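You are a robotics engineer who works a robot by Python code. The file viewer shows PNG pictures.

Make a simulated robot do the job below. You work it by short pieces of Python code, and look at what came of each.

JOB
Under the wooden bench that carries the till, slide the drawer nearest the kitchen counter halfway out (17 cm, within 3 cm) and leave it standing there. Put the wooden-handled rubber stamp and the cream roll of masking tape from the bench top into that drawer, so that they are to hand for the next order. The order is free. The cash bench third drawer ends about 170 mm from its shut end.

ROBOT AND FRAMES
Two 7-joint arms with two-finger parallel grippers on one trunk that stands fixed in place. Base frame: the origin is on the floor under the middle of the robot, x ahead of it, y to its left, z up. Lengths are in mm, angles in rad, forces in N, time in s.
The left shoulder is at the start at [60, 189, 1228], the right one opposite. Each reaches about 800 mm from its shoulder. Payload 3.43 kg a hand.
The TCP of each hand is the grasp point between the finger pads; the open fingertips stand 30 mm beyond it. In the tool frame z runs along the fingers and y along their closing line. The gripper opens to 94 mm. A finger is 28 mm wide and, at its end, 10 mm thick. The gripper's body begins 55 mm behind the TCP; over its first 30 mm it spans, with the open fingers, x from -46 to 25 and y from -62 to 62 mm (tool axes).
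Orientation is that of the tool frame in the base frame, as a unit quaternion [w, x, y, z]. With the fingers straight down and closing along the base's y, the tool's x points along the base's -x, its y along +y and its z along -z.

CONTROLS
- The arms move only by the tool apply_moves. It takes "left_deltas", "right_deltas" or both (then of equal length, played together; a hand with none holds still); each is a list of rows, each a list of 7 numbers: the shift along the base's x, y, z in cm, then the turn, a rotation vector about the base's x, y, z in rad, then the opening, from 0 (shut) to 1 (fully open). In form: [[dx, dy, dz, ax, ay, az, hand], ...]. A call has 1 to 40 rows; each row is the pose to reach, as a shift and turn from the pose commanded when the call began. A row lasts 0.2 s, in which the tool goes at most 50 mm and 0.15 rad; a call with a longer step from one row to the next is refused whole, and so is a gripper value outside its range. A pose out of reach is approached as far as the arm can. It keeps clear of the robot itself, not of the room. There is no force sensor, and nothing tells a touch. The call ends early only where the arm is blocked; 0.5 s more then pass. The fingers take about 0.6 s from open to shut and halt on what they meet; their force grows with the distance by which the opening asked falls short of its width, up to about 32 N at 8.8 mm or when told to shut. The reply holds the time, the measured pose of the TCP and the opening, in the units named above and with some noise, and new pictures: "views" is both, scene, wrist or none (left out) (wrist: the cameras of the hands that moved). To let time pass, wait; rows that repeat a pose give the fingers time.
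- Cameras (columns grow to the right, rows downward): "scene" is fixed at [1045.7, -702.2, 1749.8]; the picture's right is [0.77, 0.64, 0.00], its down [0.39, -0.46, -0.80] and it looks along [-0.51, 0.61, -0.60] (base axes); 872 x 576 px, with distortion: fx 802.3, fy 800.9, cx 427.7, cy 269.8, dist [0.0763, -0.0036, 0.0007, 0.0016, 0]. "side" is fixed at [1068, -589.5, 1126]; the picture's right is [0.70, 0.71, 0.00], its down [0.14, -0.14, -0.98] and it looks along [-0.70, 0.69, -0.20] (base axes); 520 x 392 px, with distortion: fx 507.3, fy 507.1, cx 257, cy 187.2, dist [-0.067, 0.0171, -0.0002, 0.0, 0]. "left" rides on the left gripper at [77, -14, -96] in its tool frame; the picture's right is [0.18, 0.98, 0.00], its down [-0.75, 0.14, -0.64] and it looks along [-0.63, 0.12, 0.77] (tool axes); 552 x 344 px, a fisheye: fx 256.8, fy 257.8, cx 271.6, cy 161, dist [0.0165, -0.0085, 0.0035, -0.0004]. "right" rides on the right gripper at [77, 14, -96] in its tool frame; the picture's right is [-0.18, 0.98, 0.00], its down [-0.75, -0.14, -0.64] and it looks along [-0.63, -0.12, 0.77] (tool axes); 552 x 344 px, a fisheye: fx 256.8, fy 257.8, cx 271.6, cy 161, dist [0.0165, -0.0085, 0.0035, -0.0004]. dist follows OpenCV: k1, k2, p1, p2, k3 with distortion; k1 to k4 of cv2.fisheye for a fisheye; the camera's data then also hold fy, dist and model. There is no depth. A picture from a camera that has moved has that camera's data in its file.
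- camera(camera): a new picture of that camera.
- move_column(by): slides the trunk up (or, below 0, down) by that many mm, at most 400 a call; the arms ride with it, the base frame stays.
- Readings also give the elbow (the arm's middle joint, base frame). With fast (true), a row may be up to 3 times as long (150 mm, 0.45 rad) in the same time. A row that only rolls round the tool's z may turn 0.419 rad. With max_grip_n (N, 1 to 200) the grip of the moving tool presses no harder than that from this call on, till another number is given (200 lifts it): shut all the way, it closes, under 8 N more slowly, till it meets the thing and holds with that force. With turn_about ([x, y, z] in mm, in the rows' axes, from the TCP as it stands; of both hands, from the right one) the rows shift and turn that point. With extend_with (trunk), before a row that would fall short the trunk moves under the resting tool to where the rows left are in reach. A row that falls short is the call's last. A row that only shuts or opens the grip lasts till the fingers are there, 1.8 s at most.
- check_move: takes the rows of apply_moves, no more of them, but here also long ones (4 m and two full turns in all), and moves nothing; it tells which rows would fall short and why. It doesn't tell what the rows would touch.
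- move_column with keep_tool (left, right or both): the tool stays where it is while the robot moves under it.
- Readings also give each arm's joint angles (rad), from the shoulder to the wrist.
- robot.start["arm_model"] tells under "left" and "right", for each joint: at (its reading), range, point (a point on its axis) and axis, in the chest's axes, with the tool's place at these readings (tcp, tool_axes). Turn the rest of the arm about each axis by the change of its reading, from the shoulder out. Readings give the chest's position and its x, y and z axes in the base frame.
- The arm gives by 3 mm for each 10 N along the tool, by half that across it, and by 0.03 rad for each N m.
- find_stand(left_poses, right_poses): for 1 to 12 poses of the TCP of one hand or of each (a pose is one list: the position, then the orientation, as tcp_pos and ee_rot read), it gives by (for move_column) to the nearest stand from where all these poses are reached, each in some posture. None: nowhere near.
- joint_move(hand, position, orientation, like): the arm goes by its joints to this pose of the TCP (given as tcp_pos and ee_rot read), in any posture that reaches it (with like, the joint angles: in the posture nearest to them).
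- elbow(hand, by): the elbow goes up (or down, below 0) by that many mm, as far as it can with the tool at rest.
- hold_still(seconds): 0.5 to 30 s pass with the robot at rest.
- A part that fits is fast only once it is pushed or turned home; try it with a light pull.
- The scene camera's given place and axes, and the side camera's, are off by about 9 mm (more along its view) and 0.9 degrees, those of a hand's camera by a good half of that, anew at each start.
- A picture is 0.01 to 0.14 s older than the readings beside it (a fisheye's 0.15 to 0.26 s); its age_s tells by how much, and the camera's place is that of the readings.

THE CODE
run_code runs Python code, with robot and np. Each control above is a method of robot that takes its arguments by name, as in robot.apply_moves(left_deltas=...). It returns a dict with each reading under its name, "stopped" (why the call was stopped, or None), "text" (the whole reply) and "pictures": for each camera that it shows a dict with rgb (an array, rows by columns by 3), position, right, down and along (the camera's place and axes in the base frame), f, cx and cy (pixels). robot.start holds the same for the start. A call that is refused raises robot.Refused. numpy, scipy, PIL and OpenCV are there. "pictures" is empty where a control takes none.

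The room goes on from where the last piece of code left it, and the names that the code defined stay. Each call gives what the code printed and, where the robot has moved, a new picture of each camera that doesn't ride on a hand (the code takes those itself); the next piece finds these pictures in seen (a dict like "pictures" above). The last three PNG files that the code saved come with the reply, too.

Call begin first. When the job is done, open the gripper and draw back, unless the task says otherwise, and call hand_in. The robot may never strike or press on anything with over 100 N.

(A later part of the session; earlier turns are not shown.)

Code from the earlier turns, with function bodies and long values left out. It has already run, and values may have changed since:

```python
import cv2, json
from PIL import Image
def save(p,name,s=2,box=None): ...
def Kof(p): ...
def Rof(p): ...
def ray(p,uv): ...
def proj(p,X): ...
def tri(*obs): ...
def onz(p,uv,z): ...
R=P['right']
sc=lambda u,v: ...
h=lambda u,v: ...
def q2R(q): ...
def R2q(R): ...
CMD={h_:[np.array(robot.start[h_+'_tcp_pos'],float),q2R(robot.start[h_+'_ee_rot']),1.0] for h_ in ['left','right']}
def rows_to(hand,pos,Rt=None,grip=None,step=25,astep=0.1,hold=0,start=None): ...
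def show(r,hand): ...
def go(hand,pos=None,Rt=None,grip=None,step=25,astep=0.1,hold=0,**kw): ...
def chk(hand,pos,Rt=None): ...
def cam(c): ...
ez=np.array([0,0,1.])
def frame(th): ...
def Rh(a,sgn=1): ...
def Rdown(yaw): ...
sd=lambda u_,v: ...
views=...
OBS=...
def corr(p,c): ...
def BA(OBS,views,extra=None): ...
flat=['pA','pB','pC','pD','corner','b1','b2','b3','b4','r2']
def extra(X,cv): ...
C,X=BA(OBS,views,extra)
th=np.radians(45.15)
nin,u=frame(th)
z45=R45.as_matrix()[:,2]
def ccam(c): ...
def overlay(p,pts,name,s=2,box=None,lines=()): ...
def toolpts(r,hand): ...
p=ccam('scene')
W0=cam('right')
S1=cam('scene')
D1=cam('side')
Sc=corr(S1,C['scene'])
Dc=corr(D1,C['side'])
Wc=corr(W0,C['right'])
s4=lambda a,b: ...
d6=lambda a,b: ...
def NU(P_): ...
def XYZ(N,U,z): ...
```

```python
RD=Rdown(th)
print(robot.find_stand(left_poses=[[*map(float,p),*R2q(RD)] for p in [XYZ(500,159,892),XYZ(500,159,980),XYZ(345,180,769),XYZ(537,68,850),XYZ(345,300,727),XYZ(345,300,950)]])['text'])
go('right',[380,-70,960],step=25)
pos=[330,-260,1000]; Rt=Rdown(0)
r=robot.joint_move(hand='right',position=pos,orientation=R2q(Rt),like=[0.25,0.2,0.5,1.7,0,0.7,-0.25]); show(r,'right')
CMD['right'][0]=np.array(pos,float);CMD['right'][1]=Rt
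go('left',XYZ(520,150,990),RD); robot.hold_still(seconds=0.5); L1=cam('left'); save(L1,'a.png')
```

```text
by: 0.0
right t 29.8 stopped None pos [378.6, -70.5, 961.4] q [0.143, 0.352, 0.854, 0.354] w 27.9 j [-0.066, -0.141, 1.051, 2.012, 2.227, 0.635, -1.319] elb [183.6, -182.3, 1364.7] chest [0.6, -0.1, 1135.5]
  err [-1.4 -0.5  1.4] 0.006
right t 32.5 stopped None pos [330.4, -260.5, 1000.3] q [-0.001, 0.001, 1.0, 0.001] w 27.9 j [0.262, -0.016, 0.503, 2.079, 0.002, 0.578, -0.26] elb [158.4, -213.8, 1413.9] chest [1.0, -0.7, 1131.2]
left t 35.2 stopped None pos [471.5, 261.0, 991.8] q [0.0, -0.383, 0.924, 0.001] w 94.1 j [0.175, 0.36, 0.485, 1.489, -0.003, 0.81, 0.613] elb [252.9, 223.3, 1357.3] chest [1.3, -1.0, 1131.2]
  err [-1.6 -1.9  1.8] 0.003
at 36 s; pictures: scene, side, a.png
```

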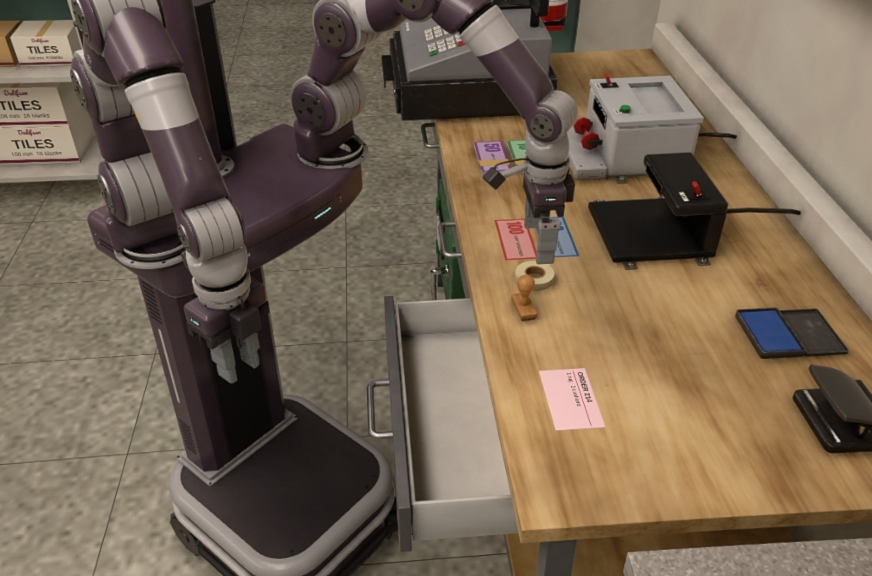

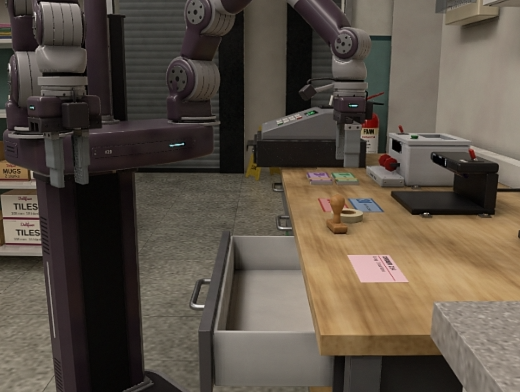

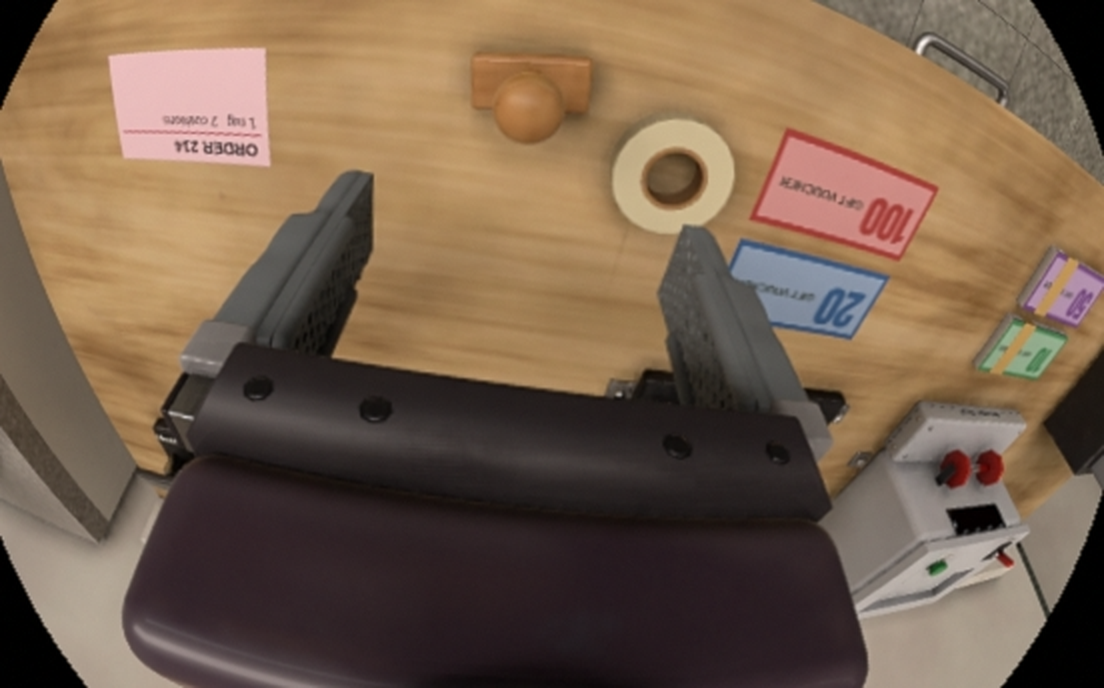

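```python
go('left',XYZ(345,180,960),RD); robot.hold_still(seconds=0.5); L2=cam('left'); save(L2,'a.png')
go('left',XYZ(500,159,960),RD); go('left',XYZ(500,159,940),RD); rL3=robot.hold_still(seconds=0.5); L3=cam('left'); save(L3,'b.png')
S3=cam('scene');D3=cam('side')
a=np.array(Image.fromarray(S3['rgb']).crop((490,200,590,330)).resize((600,780),Image.LANCZOS)); b=np.array(Image.fromarray(D3['rgb']).crop((305,140,380,237)).resize((600,776),Image.LANCZOS))
Image.fromarray(np.hstack([a[:776],b])).save('c.png')
```

```text
left t 37.7 stopped None pos [368.9, 117.5, 962.2] q [0.001, -0.383, 0.924, 0.002] w 94.1 j [-0.234, 0.093, 0.656, 1.857, -0.01, 0.538, 1.028] elb [205.9, 155.0, 1379.5] chest [0.6, -1.2, 1131.0]
  err [-2.  -0.1  2.2] 0.005
left t 40.1 stopped None pos [463.0, 240.8, 962.1] q [-0.001, -0.383, 0.924, 0.002] w 94.1 j [0.129, 0.37, 0.534, 1.527, -0.002, 0.71, 0.658] elb [264.5, 215.0, 1350.3] chest [1.1, -0.7, 1131.0]
  err [-2.4 -1.5  2.1] 0.005
left t 40.7 stopped None pos [464.5, 241.0, 941.1] q [-0.001, -0.383, 0.924, 0.002] w 94.1 j [0.127, 0.405, 0.557, 1.518, -0.003, 0.661, 0.66] elb [275.2, 215.8, 1339.3] chest [0.9, -0.1, 1130.7]
  err [-0.9 -1.3  1.1] 0.005
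at 41 s; pictures: scene, side, a.png, b.png, c.png
```

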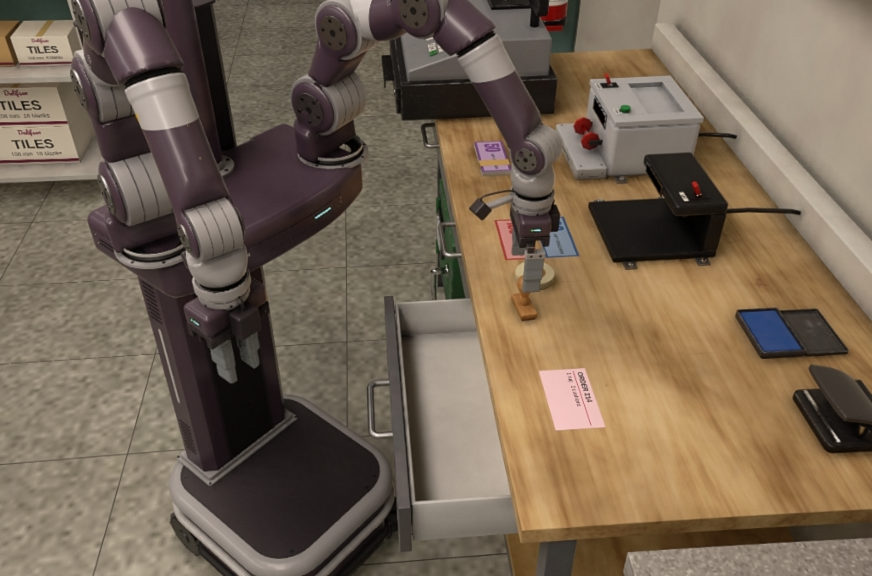

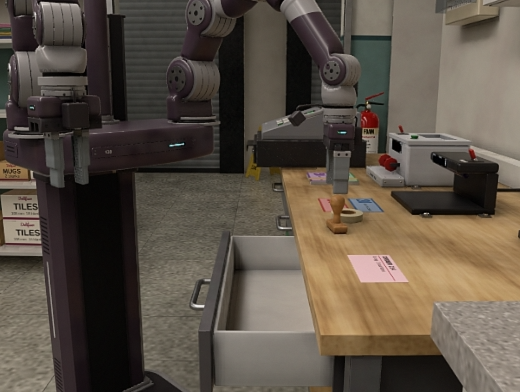

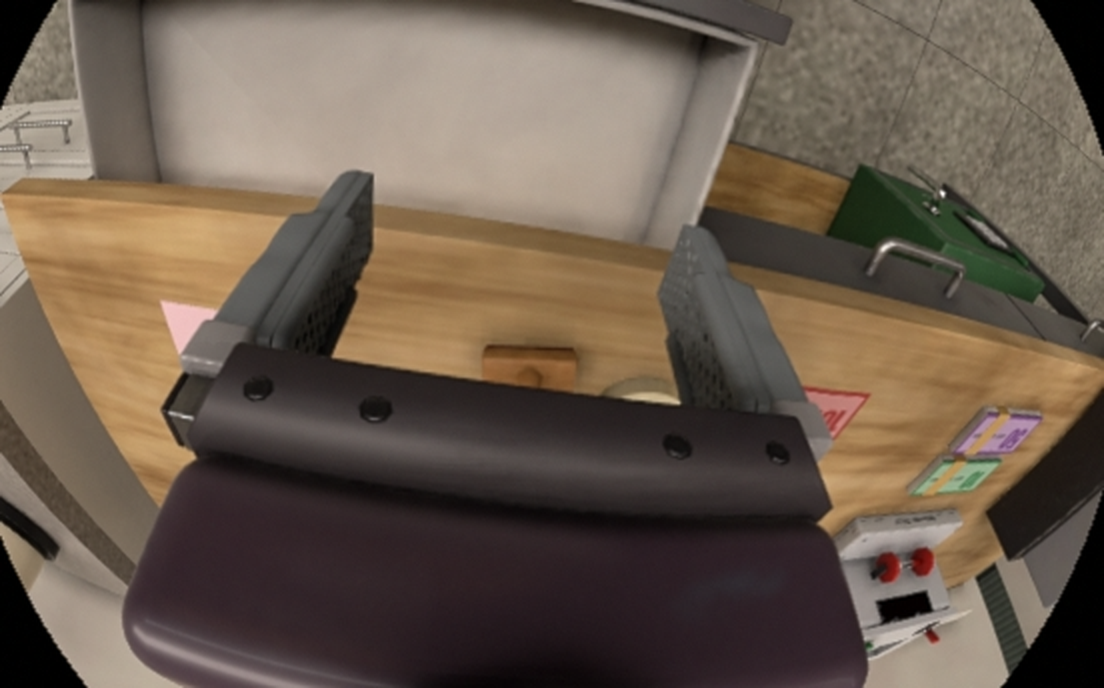

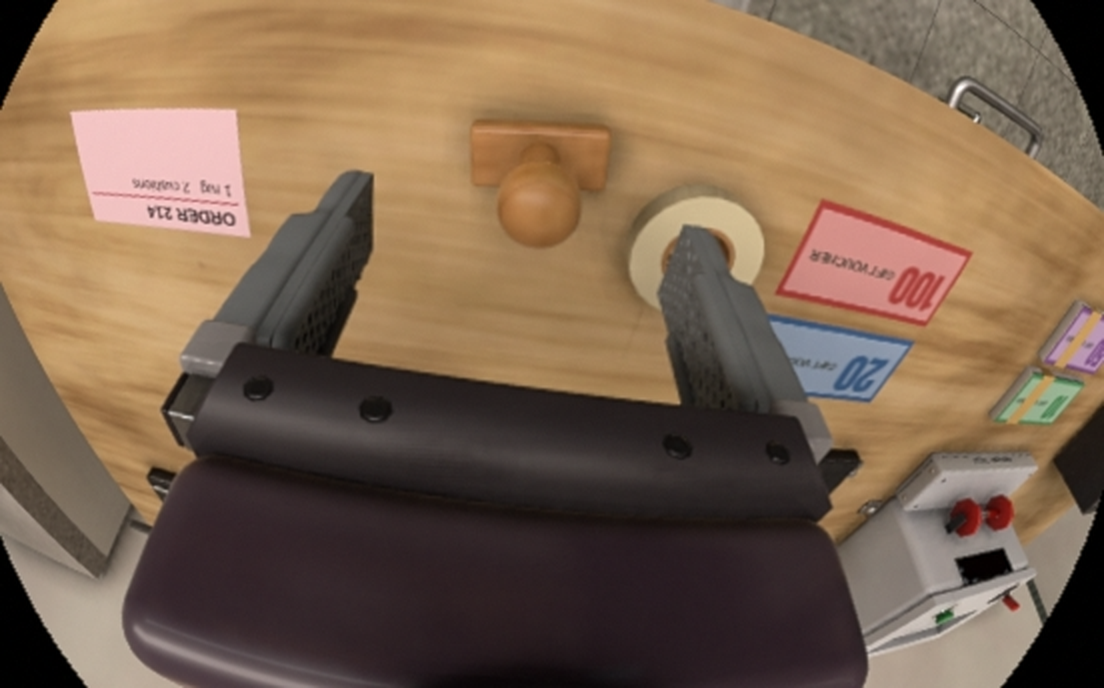

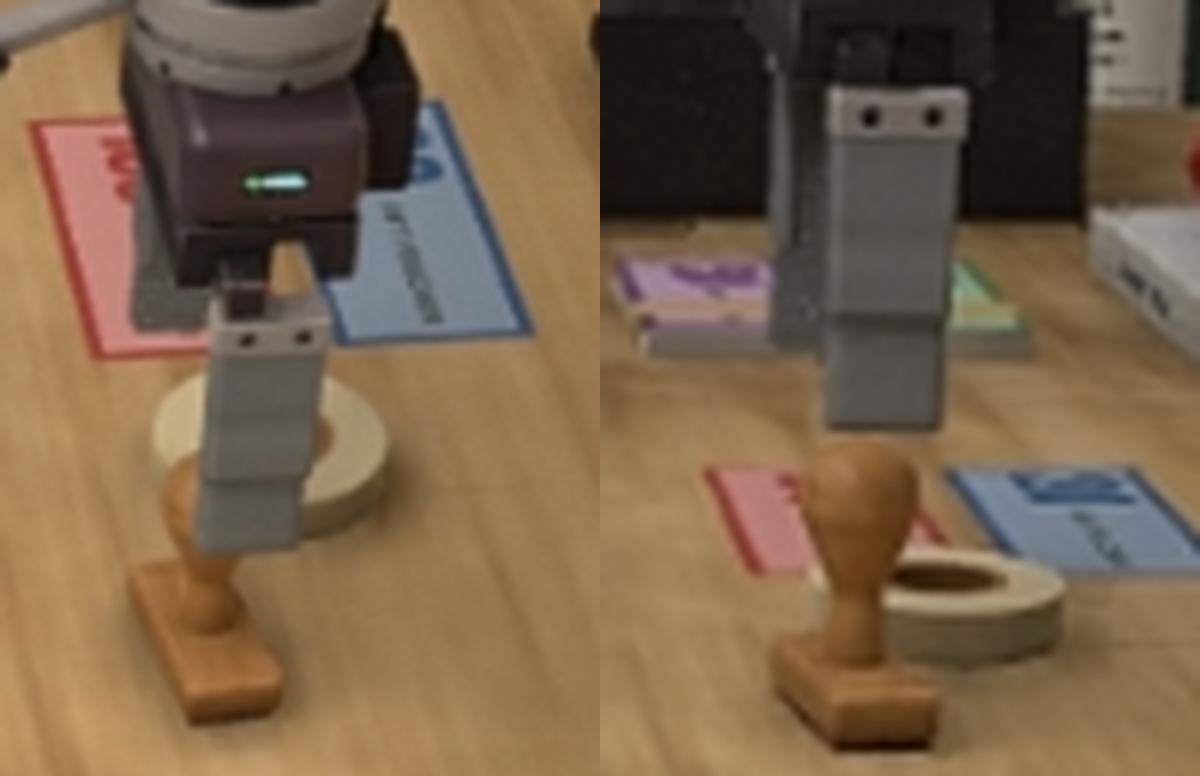

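```python
views.update({'L1':(L1,'left'),'L2':(L2,'left'),'L3':(L3,'left'),'W0':(W0,'right')})
def add(n,**k): OBS.setdefault(n,{}).update(k)
add('pA',L1=h(109,55),L2=h(160,300),L3=h(71,111),W0=h(747,232))
add('pB',L1=h(123,158),L3=h(95,220))
add('pC',L1=h(266,48),L3=h(236,109),W0=h(747,73))
add('pD',L1=h(271,166),L3=h(250,237),W0=h(787,57))
add('b1',L1=h(741,238)); add('b3',L1=h(851,340),L3=h(871,403)); add('b4',L1=h(890,277),L3=h(913,341))
add('r2',L1=h(750,218),L3=h(775,294))
add('r1',L1=h(786,128),L3=h(821,199),S=sc(378,240),D=sd(295,248))
add('r4',L1=h(939,186),L3=h(972,253),L2=h(871,393),S=sc(344,120),D=sd(272,194))
add('tape',L1=h(674,177)); add('knob',L1=h(529,107),L3=h(539,205))
add('corner',L2=h(1,194))
add('boxfar',S=s4(193,99),D=d6(316,100),L2=h(750,48))
add('floorfar',S=s4(211,224),D=d6(326,297),L2=h(703,38))
add('frontfar',S=s4(172,65),D=d6(298,69),L2=h(783,44))
flat+=['r1','r4']
pL=np.array(rL3['left_tcp_pos']);RL=q2R(rL3['left_ee_rot'])
tips=pL+RL.apply([[13.5,-47,30],[-13.5,-47,30],[13.5,47,30],[-13.5,47,30]]); tipo=pL+RL.apply([0,-56,30])
def extra2(X,cv):
    a=(proj(cv['L3'],tips)-np.array([h(374,174),h(373,250),h(683,225),h(658,294)])).ravel()/2.5
    b=proj(cv['S'],tipo)[0]-[490+246/6,200+548/6]; c=proj(cv['D'],tipo)[0]-[305+283/8,140+428/8]
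    global dbg; dbg=(a*2.5,b,c)
    return np.r_[extra(X,cv),a,b,c,(np.array(X['boxfar']-X['floorfar'])[:2])/0.5]
C,X=BA(OBS,views,extra2); print(dbg)
for n in X: print(n,NU(X[n]))
L1c=corr(L1,C['left']); 
ring=np.array([onz(L1c,h(*q),X['tape'][2]) for q in [(612,176),(735,174),(680,119),(668,234)]]); print([NU(q) for q in ring])
```

```text
rms 0.6724488818674694
scene [-1.3  1.1 -0. ] [ 0.18  0.13 -0.49]
side [ 2.   0.8 -0.9] [ 0.14 -0.15 -0.07]
left [ 5.6  6.  -9.2] [-0.16  0.32 -0.11]
right [ 0.1 -6.1  3.5] [0.56 0.54 0.33]
pA [660.2  45.4 818.5]
pB [714.   98.4 818.4]
pC [571.3 134.9 818.3]
pD [624.5 188.  818.5]
ha [439.4 117.9 734.7]
hb [524.3  33.1 734.7]
fa [464.4 141.  733.8]
fb [548.5  56.1 732.2]
corner [ 719.8 -129.9  818. ]
b1 [407.5 407.3 818.3]
b2 [453.3 453.4 818.3]
b3 [356.4 551.9 818.4]
b4 [310.5 506.8 818.3]
r2 [397.  396.5 818.3]
tape [427.3 336.8 832.4]
knob [464.3 246.9 879.7]
r1 [352.1 350.3 818.3]
r4 [253.4 449.3 818.3]
boxfar [247.3 153.5 777.3]
floorfar [247.7 153.7 697.2]
frontfar [227.8 158.3 784.2]
(array([ 2.58867555,  0.88495519,  2.90914731,  0.83032249,  1.08429859,
       -0.20030153,  0.64632981, -0.36884506]), array([ 0.08560242, -0.36015876]), array([-0.13355609, -0.19255365]))
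pA [497.8 436.1 818.5]
pB [573.3 436.8 818.4]
pC [498.6 309.9 818.3]
pD [573.8 310.2 818.5]
ha [393.5 228.3 734.7]
hb [393.3 348.4 734.7]
fa [427.5 229.8 733.8]
fb [426.6 349.4 732.2]
corner [415.5 601.9 818. ]
b1 [576.1   1.6 818.3]
b2 [641.2   1.6 818.3]
b3 [ 642.7 -136.5  818.4]
b4 [ 578.3 -137.3  818.3]
r2 [561.    1.8 818.3]
tape [540.1  65.4 832.4]
knob [502.5 155.  879.7]
r1 [496.7   2.6 818.3]
r4 [ 497.2 -137.2  818.3]
boxfar [283.3  67.1 777.3]
floorfar [283.6  67.2 697.2]
frontfar [272.9  49.9 784.2]
[array([546.3, 101. , 832.4]), array([528.8,  30.7, 832.4]), array([505.3,  72.7, 832.4]), array([576.2,  58. , 832.4])]
at 41 s; pictures: none, as the robot has not moved
```

```python
def look(hand='left',r=None,sbox=None,dbox=None):
    r=robot.hold_still(seconds=0.5); p=np.array(r[hand+'_tcp_pos']); print('tcp NU',NU(p),'w',r[hand+'_grip_width'])
    w=cam(hand); save(w,'a.png'); out=[]; pics=[w]
    for c,hw,s in (('scene',65,5),('side',46,7)):
        q=cam(c); pics.append(q); uv=proj(corr(q,C[c]),p-ez*15)[0].astype(int)
        out.append(np.array(Image.fromarray(q['rgb']).crop((uv[0]-hw,uv[1]-hw,uv[0]+hw,uv[1]+hw)).resize((650,650),Image.LANCZOS)))
    Image.fromarray(np.hstack(out)).save('b.png'); return r,pics
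go('left',XYZ(503,156,935),grip=0.6)
go('left',XYZ(503,156,890),step=10); r,pics=look()
```

```text
left t 41.9 stopped None pos [465.0, 245.2, 937.0] q [-0.001, -0.383, 0.924, 0.002] w 56.0 j [0.14, 0.417, 0.559, 1.511, -0.003, 0.654, 0.649] elb [271.9, 217.9, 1334.4] chest [0.4, -0.2, 1130.7]
  err [-0.3 -1.4  2. ] 0.005
left t 43.3 stopped None pos [464.6, 245.1, 890.5] q [-0.002, -0.383, 0.924, 0.002] w 56.0 j [0.138, 0.51, 0.602, 1.477, -0.005, 0.555, 0.651] elb [293.6, 218.1, 1310.4] chest [0.7, -0.1, 1130.7]
  err [-0.7 -1.5  0.5] 0.006
tcp NU [502.  155.1 891.5] w 56.0
at 44 s; pictures: scene, side, a.png, b.png
```

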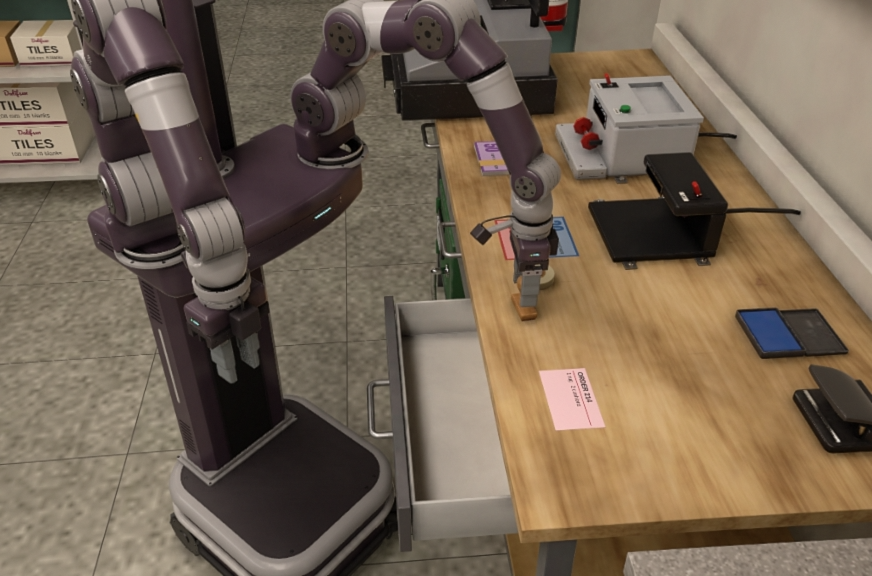

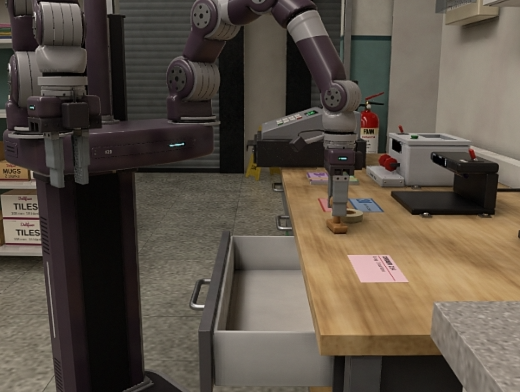

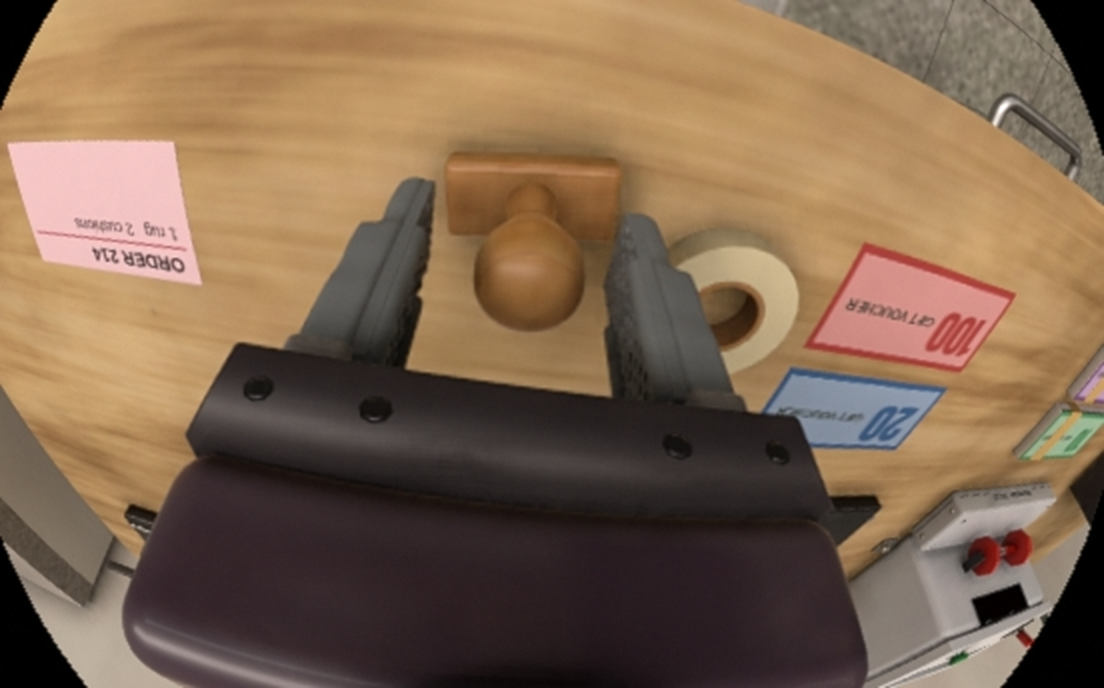

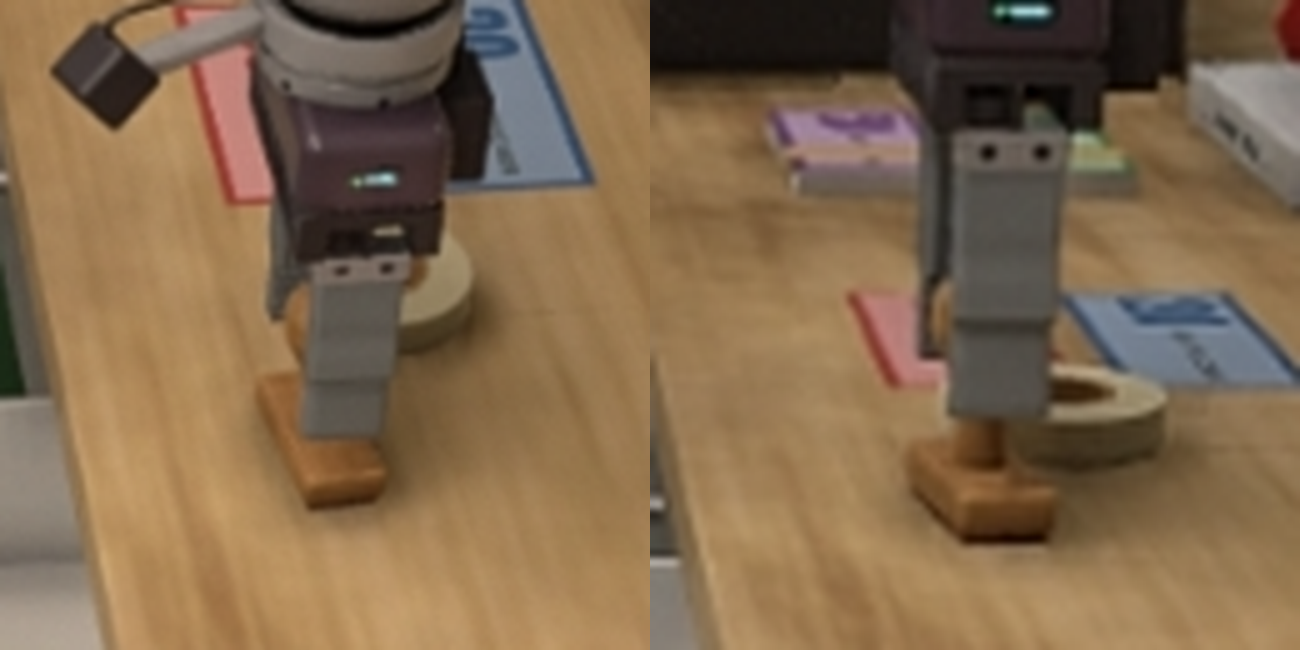

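```python
go('left',XYZ(503,154,889),grip=0.45)
rg=go('left',grip=0.0,hold=2,max_grip_n=22)
go('left',XYZ(503,154,940),step=10); r,pics=look()
```

```text
left t 44.6 stopped None pos [462.8, 245.7, 892.1] q [-0.001, -0.383, 0.924, 0.002] w 42.2 j [0.14, 0.508, 0.602, 1.48, -0.005, 0.553, 0.649] elb [291.9, 223.1, 1310.5] chest [0.5, -0.2, 1130.7]
  err [-1.1 -2.3  3.1] 0.005
left t 45.8 stopped None pos [462.8, 246.0, 891.6] q [-0.001, -0.382, 0.924, -0.001] w 30.0 j [0.145, 0.506, 0.604, 1.48, 0.009, 0.55, 0.632] elb [291.5, 224.0, 1307.2] chest [0.6, -0.2, 1130.7]
  err [-1.1 -2.   2.6] 0.005
left t 47.5 stopped None pos [464.3, 246.5, 942.6] q [-0.001, -0.382, 0.924, -0.001] w 30.0 j [0.147, 0.403, 0.553, 1.52, 0.007, 0.663, 0.634] elb [268.6, 217.4, 1339.5] chest [0.4, -0.2, 1130.7]
  err [ 0.4 -1.5  2.6] 0.005
tcp NU [501.9 155.  942.9] w 30.0
at 48 s; pictures: scene, side, a.png, b.png
```

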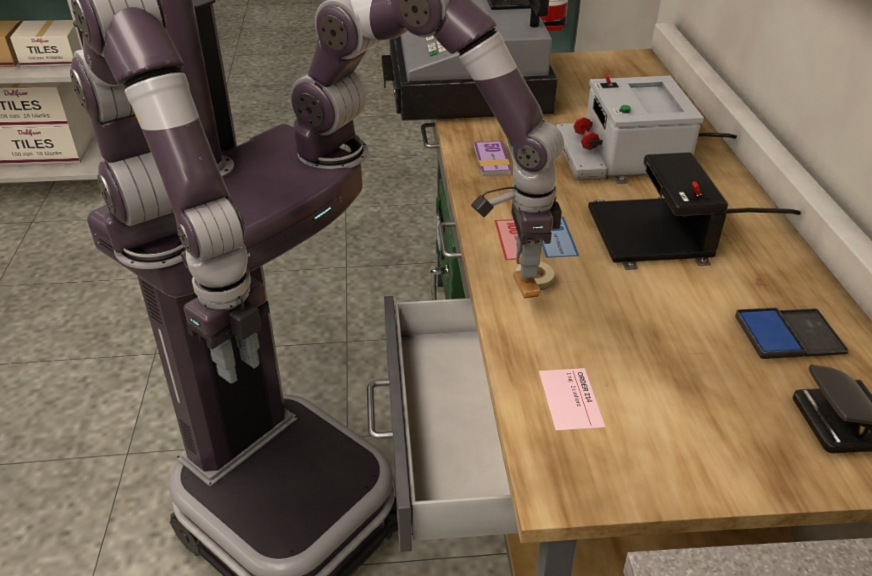

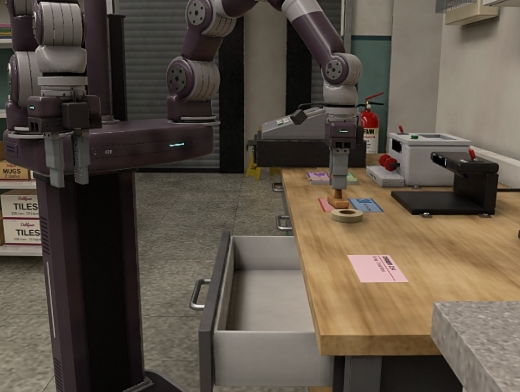

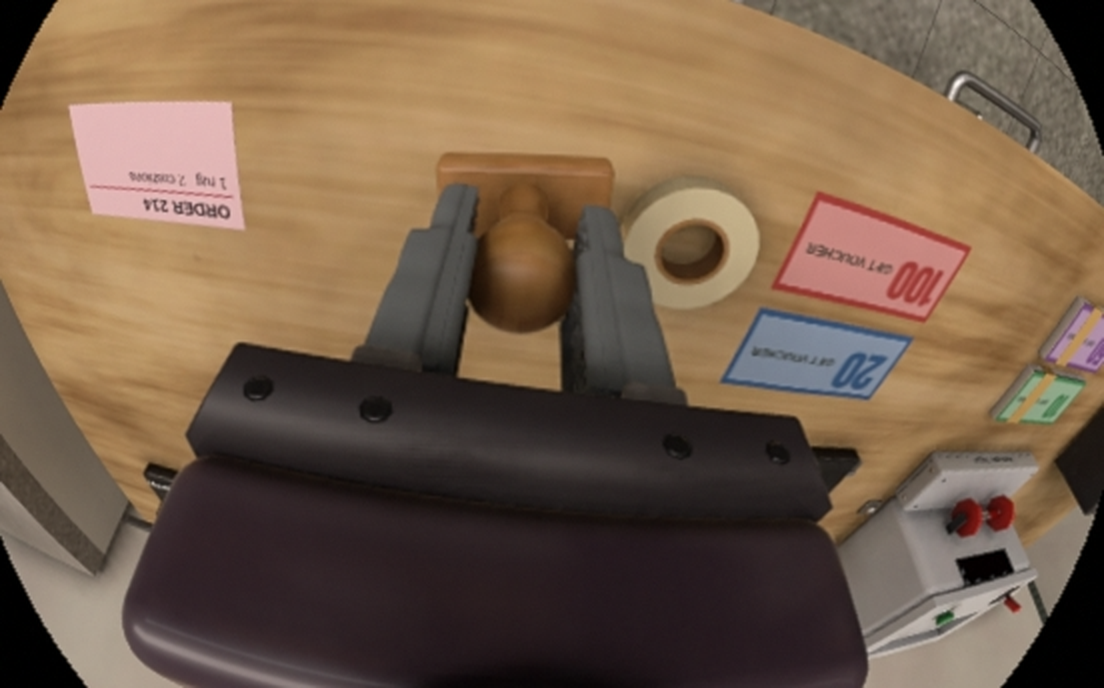

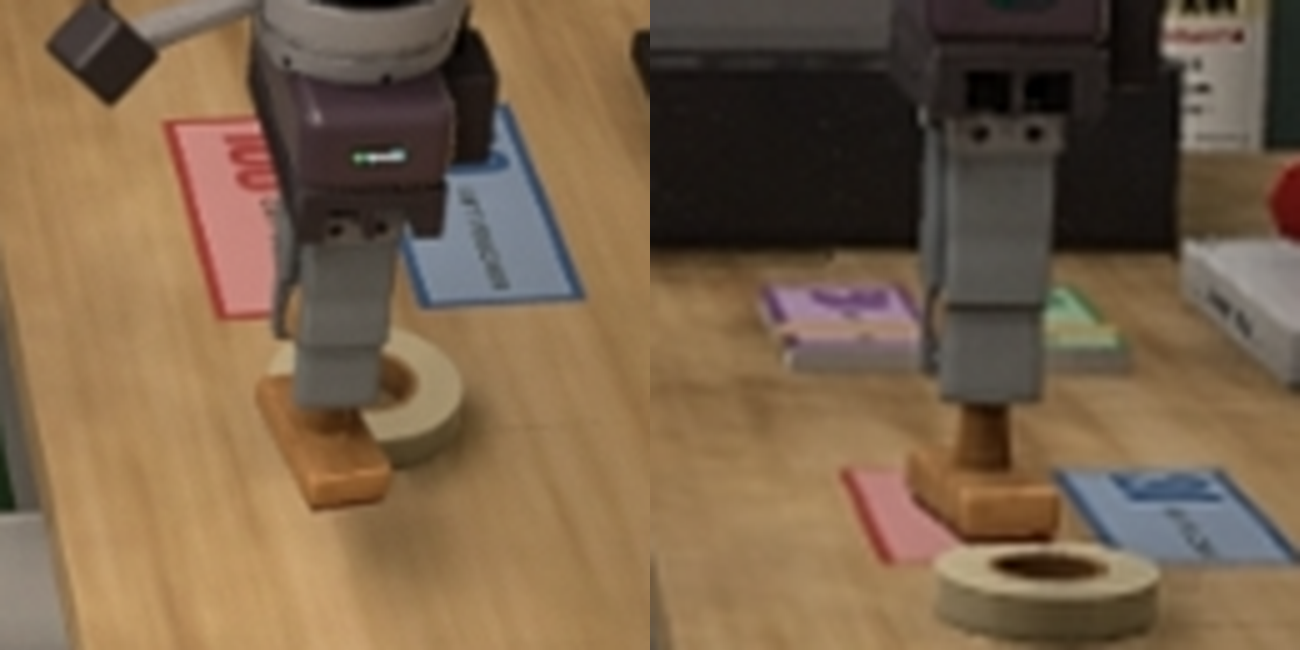

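```python
go('left',XYZ(346,175,940),step=18)
chk('left',XYZ(346,175,765))
go('left',XYZ(346,175,785),step=15); r,pics=look()
```

```text
left t 50.2 stopped None pos [366.0, 118.6, 940.7] q [0.0, -0.382, 0.924, 0.001] w 30.0 j [-0.223, 0.126, 0.684, 1.864, 0.0, 0.466, 1.007] elb [214.6, 154.2, 1370.9] chest [1.5, -0.8, 1130.1]
  err [-2.1 -3.3  0.7] 0.004
every row is in reach
left t 52.8 stopped None pos [367.0, 119.5, 786.9] q [0.0, -0.383, 0.924, -0.001] w 30.0 j [-0.218, 0.553, 0.859, 1.607, 0.003, 0.119, 1.0] elb [300.2, 133.4, 1258.1] chest [2.7, -1.2, 1130.7]
  err [-1.1 -2.4  1.9] 0.003
tcp NU [343.8 175.4 787.4] w 30.0
at 53 s; pictures: scene, side, a.png, b.png
```

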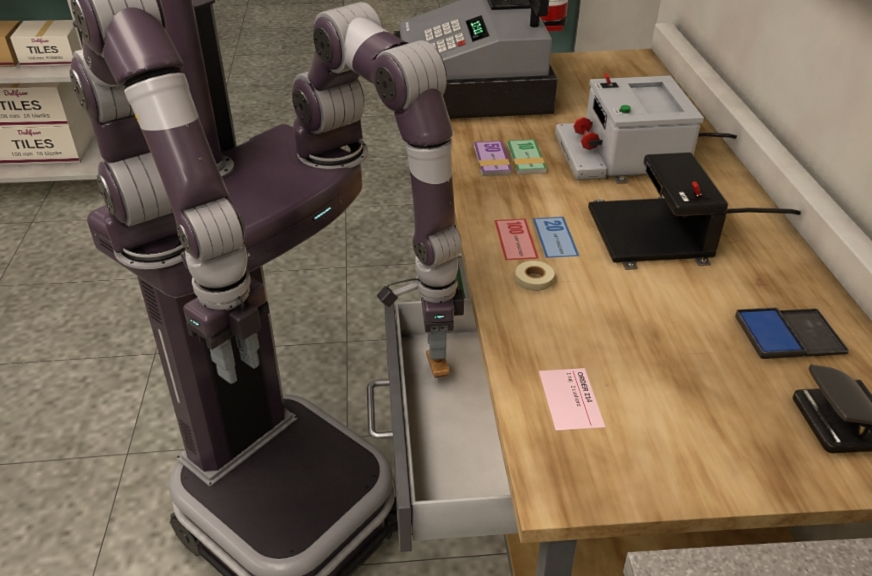

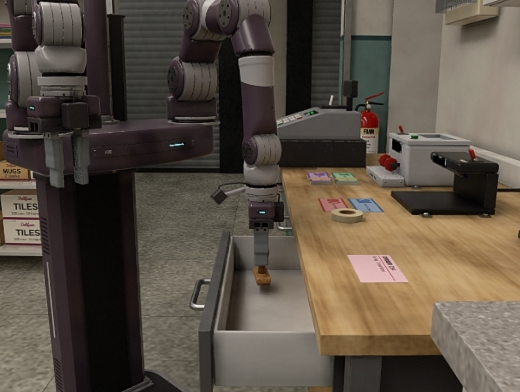

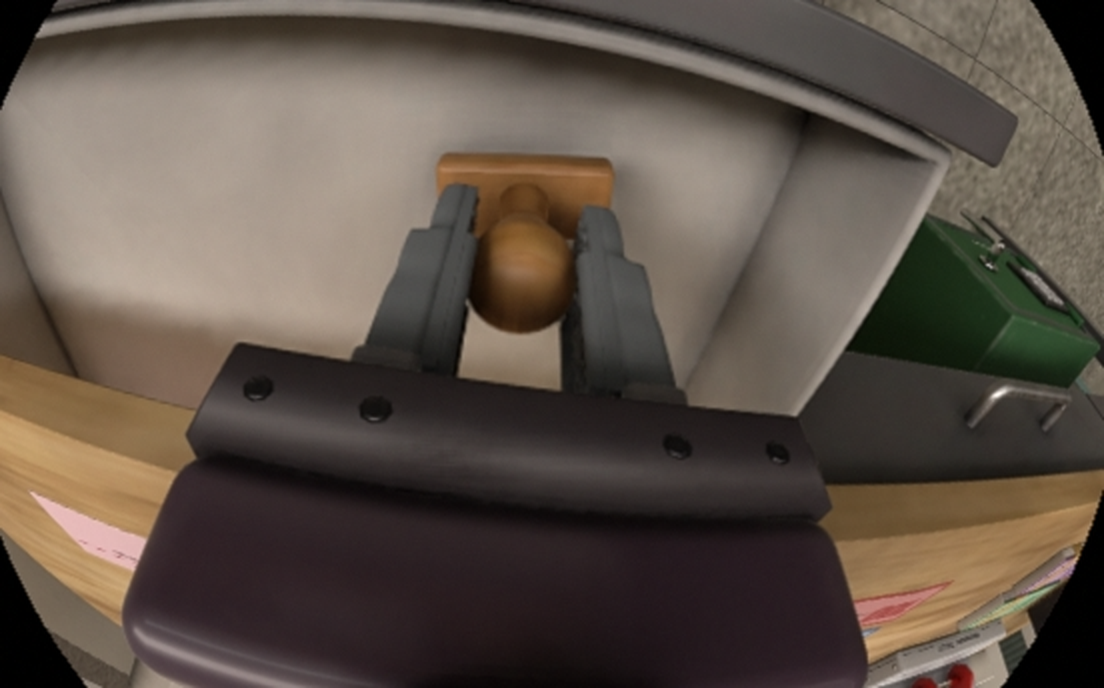

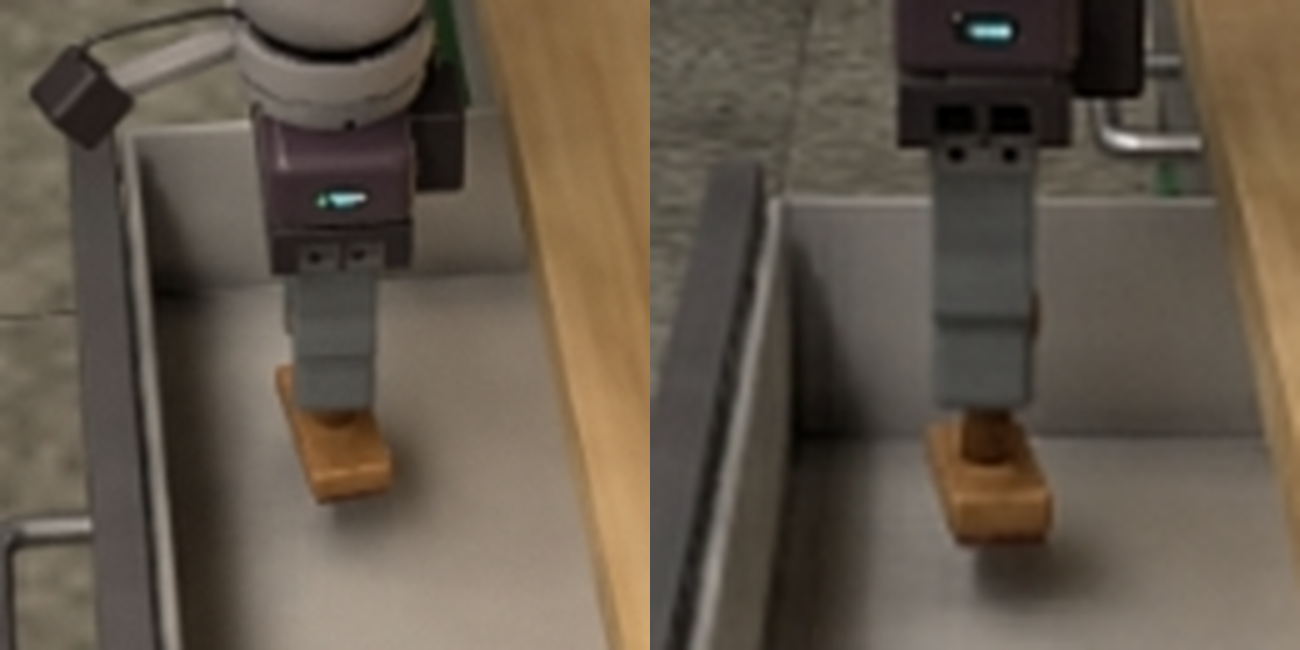

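```python
ref=pics[0]['rgb'].astype(np.float32)
def shift(a,b,box):
    x0,y0,x1,y1=box
    A=cv2.cvtColor(a[y0:y1,x0:x1].astype(np.float32),cv2.COLOR_RGB2GRAY); B=cv2.cvtColor(b[y0:y1,x0:x1].astype(np.float32),cv2.COLOR_RGB2GRAY)
    try:
        cc,M=cv2.findTransformECC(A,B,np.eye(2,3,dtype=np.float32),cv2.MOTION_TRANSLATION); return M[:,2].round(2)
    except Exception as e: return None
for z in [774,771,768.5]:
    go('left',XYZ(346,175,z),step=4); r=robot.hold_still(seconds=0.5); w=cam('left')
    print(z,r['left_tcp_pos'][2],shift(ref,w['rgb'],(212,68,315,100)))
r,pics=look()
```

```text
left t 54.4 stopped None pos [367.7, 120.6, 778.7] q [0.0, -0.383, 0.924, -0.001] w 30.0 j [-0.218, 0.588, 0.864, 1.583, 0.005, 0.105, 0.998] elb [301.5, 133.5, 1246.5] chest [2.5, -1.1, 1130.7]
  err [-0.4 -1.3  4.7] 0.003
774 775.8 [ 0.34 -0.14]
left t 55.3 stopped None pos [367.2, 120.9, 771.9] q [0.0, -0.383, 0.924, 0.0] w 30.0 j [-0.218, 0.602, 0.866, 1.574, 0.005, 0.099, 0.998] elb [305.5, 133.4, 1244.8] chest [2.5, -1.1, 1130.7]
  err [-0.9 -1.   0.9] 0.002
771 772.3 [ 0.3  -0.17]
left t 56.3 stopped None pos [366.8, 120.2, 770.8] q [0.0, -0.383, 0.924, 0.0] w 30.0 j [-0.218, 0.606, 0.867, 1.571, 0.005, 0.094, 0.998] elb [307.1, 134.2, 1243.6] chest [2.5, -1.2, 1130.7]
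  err [-1.3 -1.7  2.3] 0.002
768.5 770.9 [ 0.24 -0.15]
tcp NU [343.9 175.3 770.9] w 30.0
at 57 s; pictures: scene, side, a.png, b.png
```

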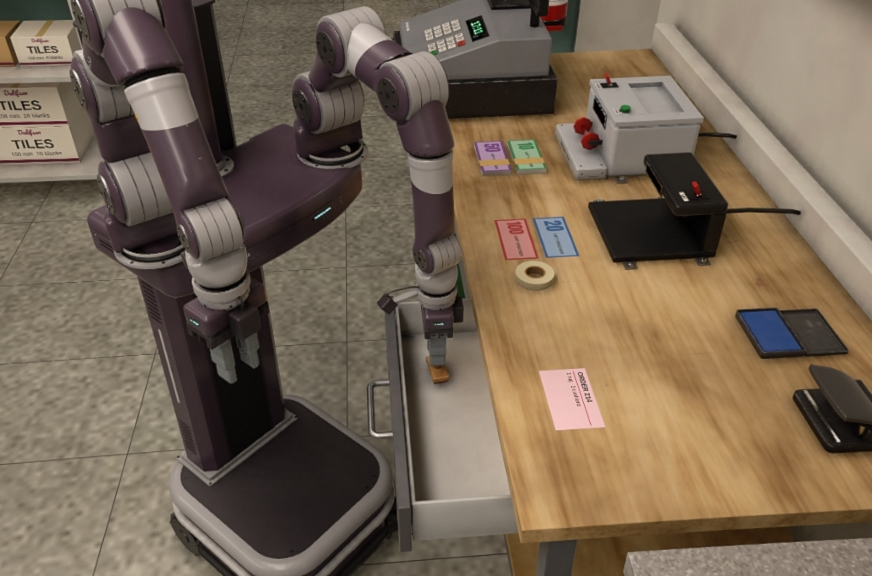

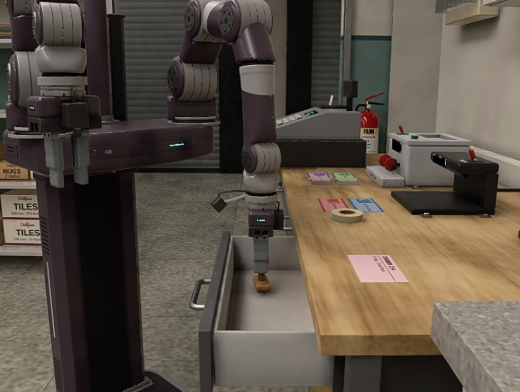

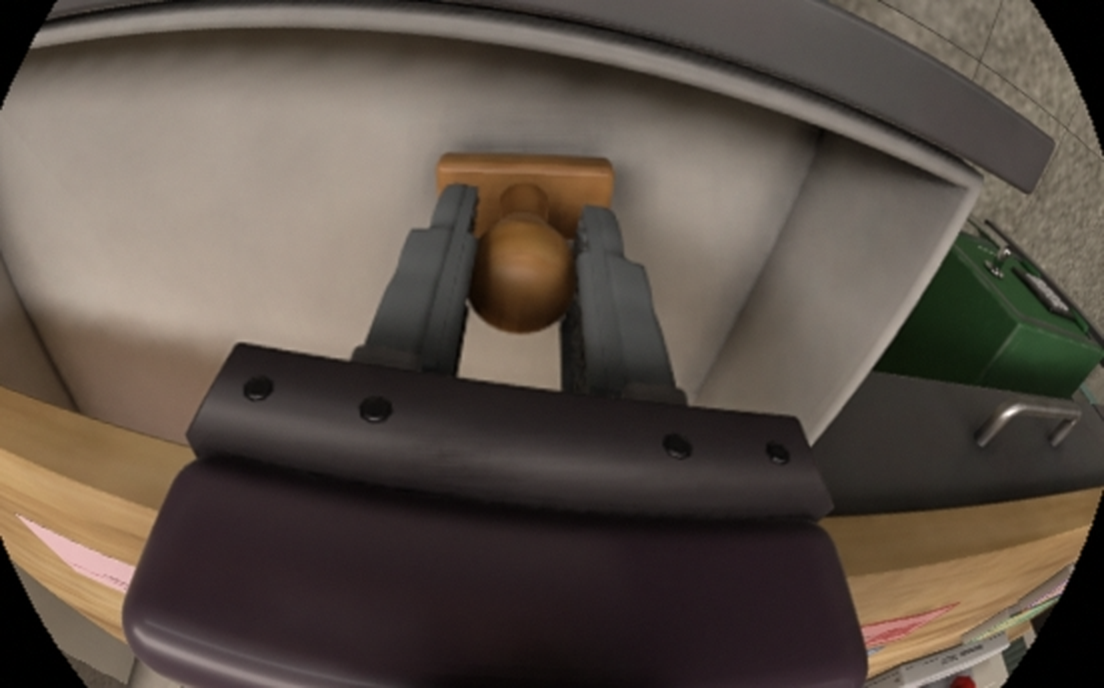

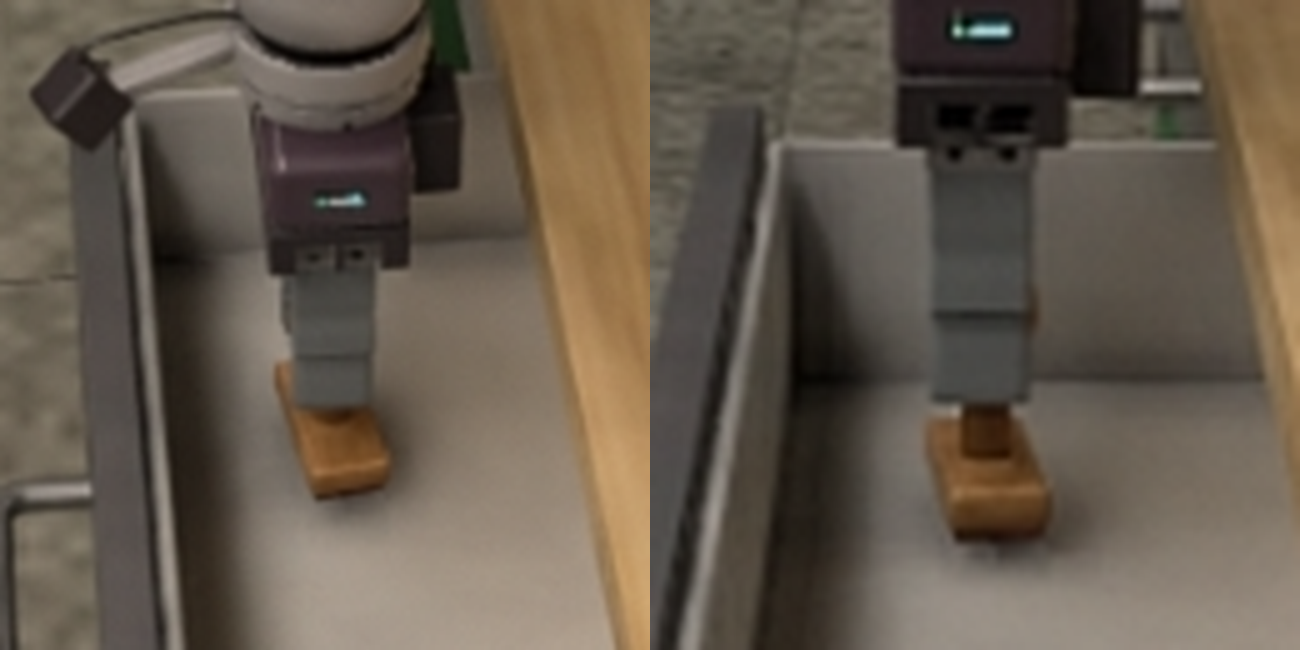

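```python
for z in [766,764]:
    go('left',XYZ(346,175,z),step=4); r=robot.hold_still(seconds=0.5); w=cam('left')
    print(z,r['left_tcp_pos'][2],shift(ref,w['rgb'],(212,68,315,100)),shift(ref,w['rgb'],(232,105,290,172)))
r,pics=look()
```

```text
left t 57.8 stopped None pos [366.2, 120.0, 767.9] q [0.0, -0.383, 0.924, 0.0] w 30.0 j [-0.216, 0.616, 0.869, 1.564, 0.005, 0.091, 0.997] elb [307.4, 132.0, 1239.2] chest [2.6, -1.1, 1130.7]
  err [-1.9 -1.9  1.9] 0.002
766 768.0 [ 0.32 -0.15] [-0.02  0.08]
left t 58.8 stopped None pos [366.5, 119.1, 765.2] q [0.0, -0.383, 0.924, 0.0] w 30.0 j [-0.22, 0.621, 0.867, 1.56, 0.0, 0.093, 1.007] elb [309.2, 134.5, 1239.5] chest [2.4, -1.2, 1130.7]
  err [-1.6 -2.8  1.2] 0.002
764 765.2 [ 0.32 -0.12] [-0.01  0.1 ]
tcp NU [343.2 175.7 765.2] w 30.0
at 60 s; pictures: scene, side, a.png, b.png
```

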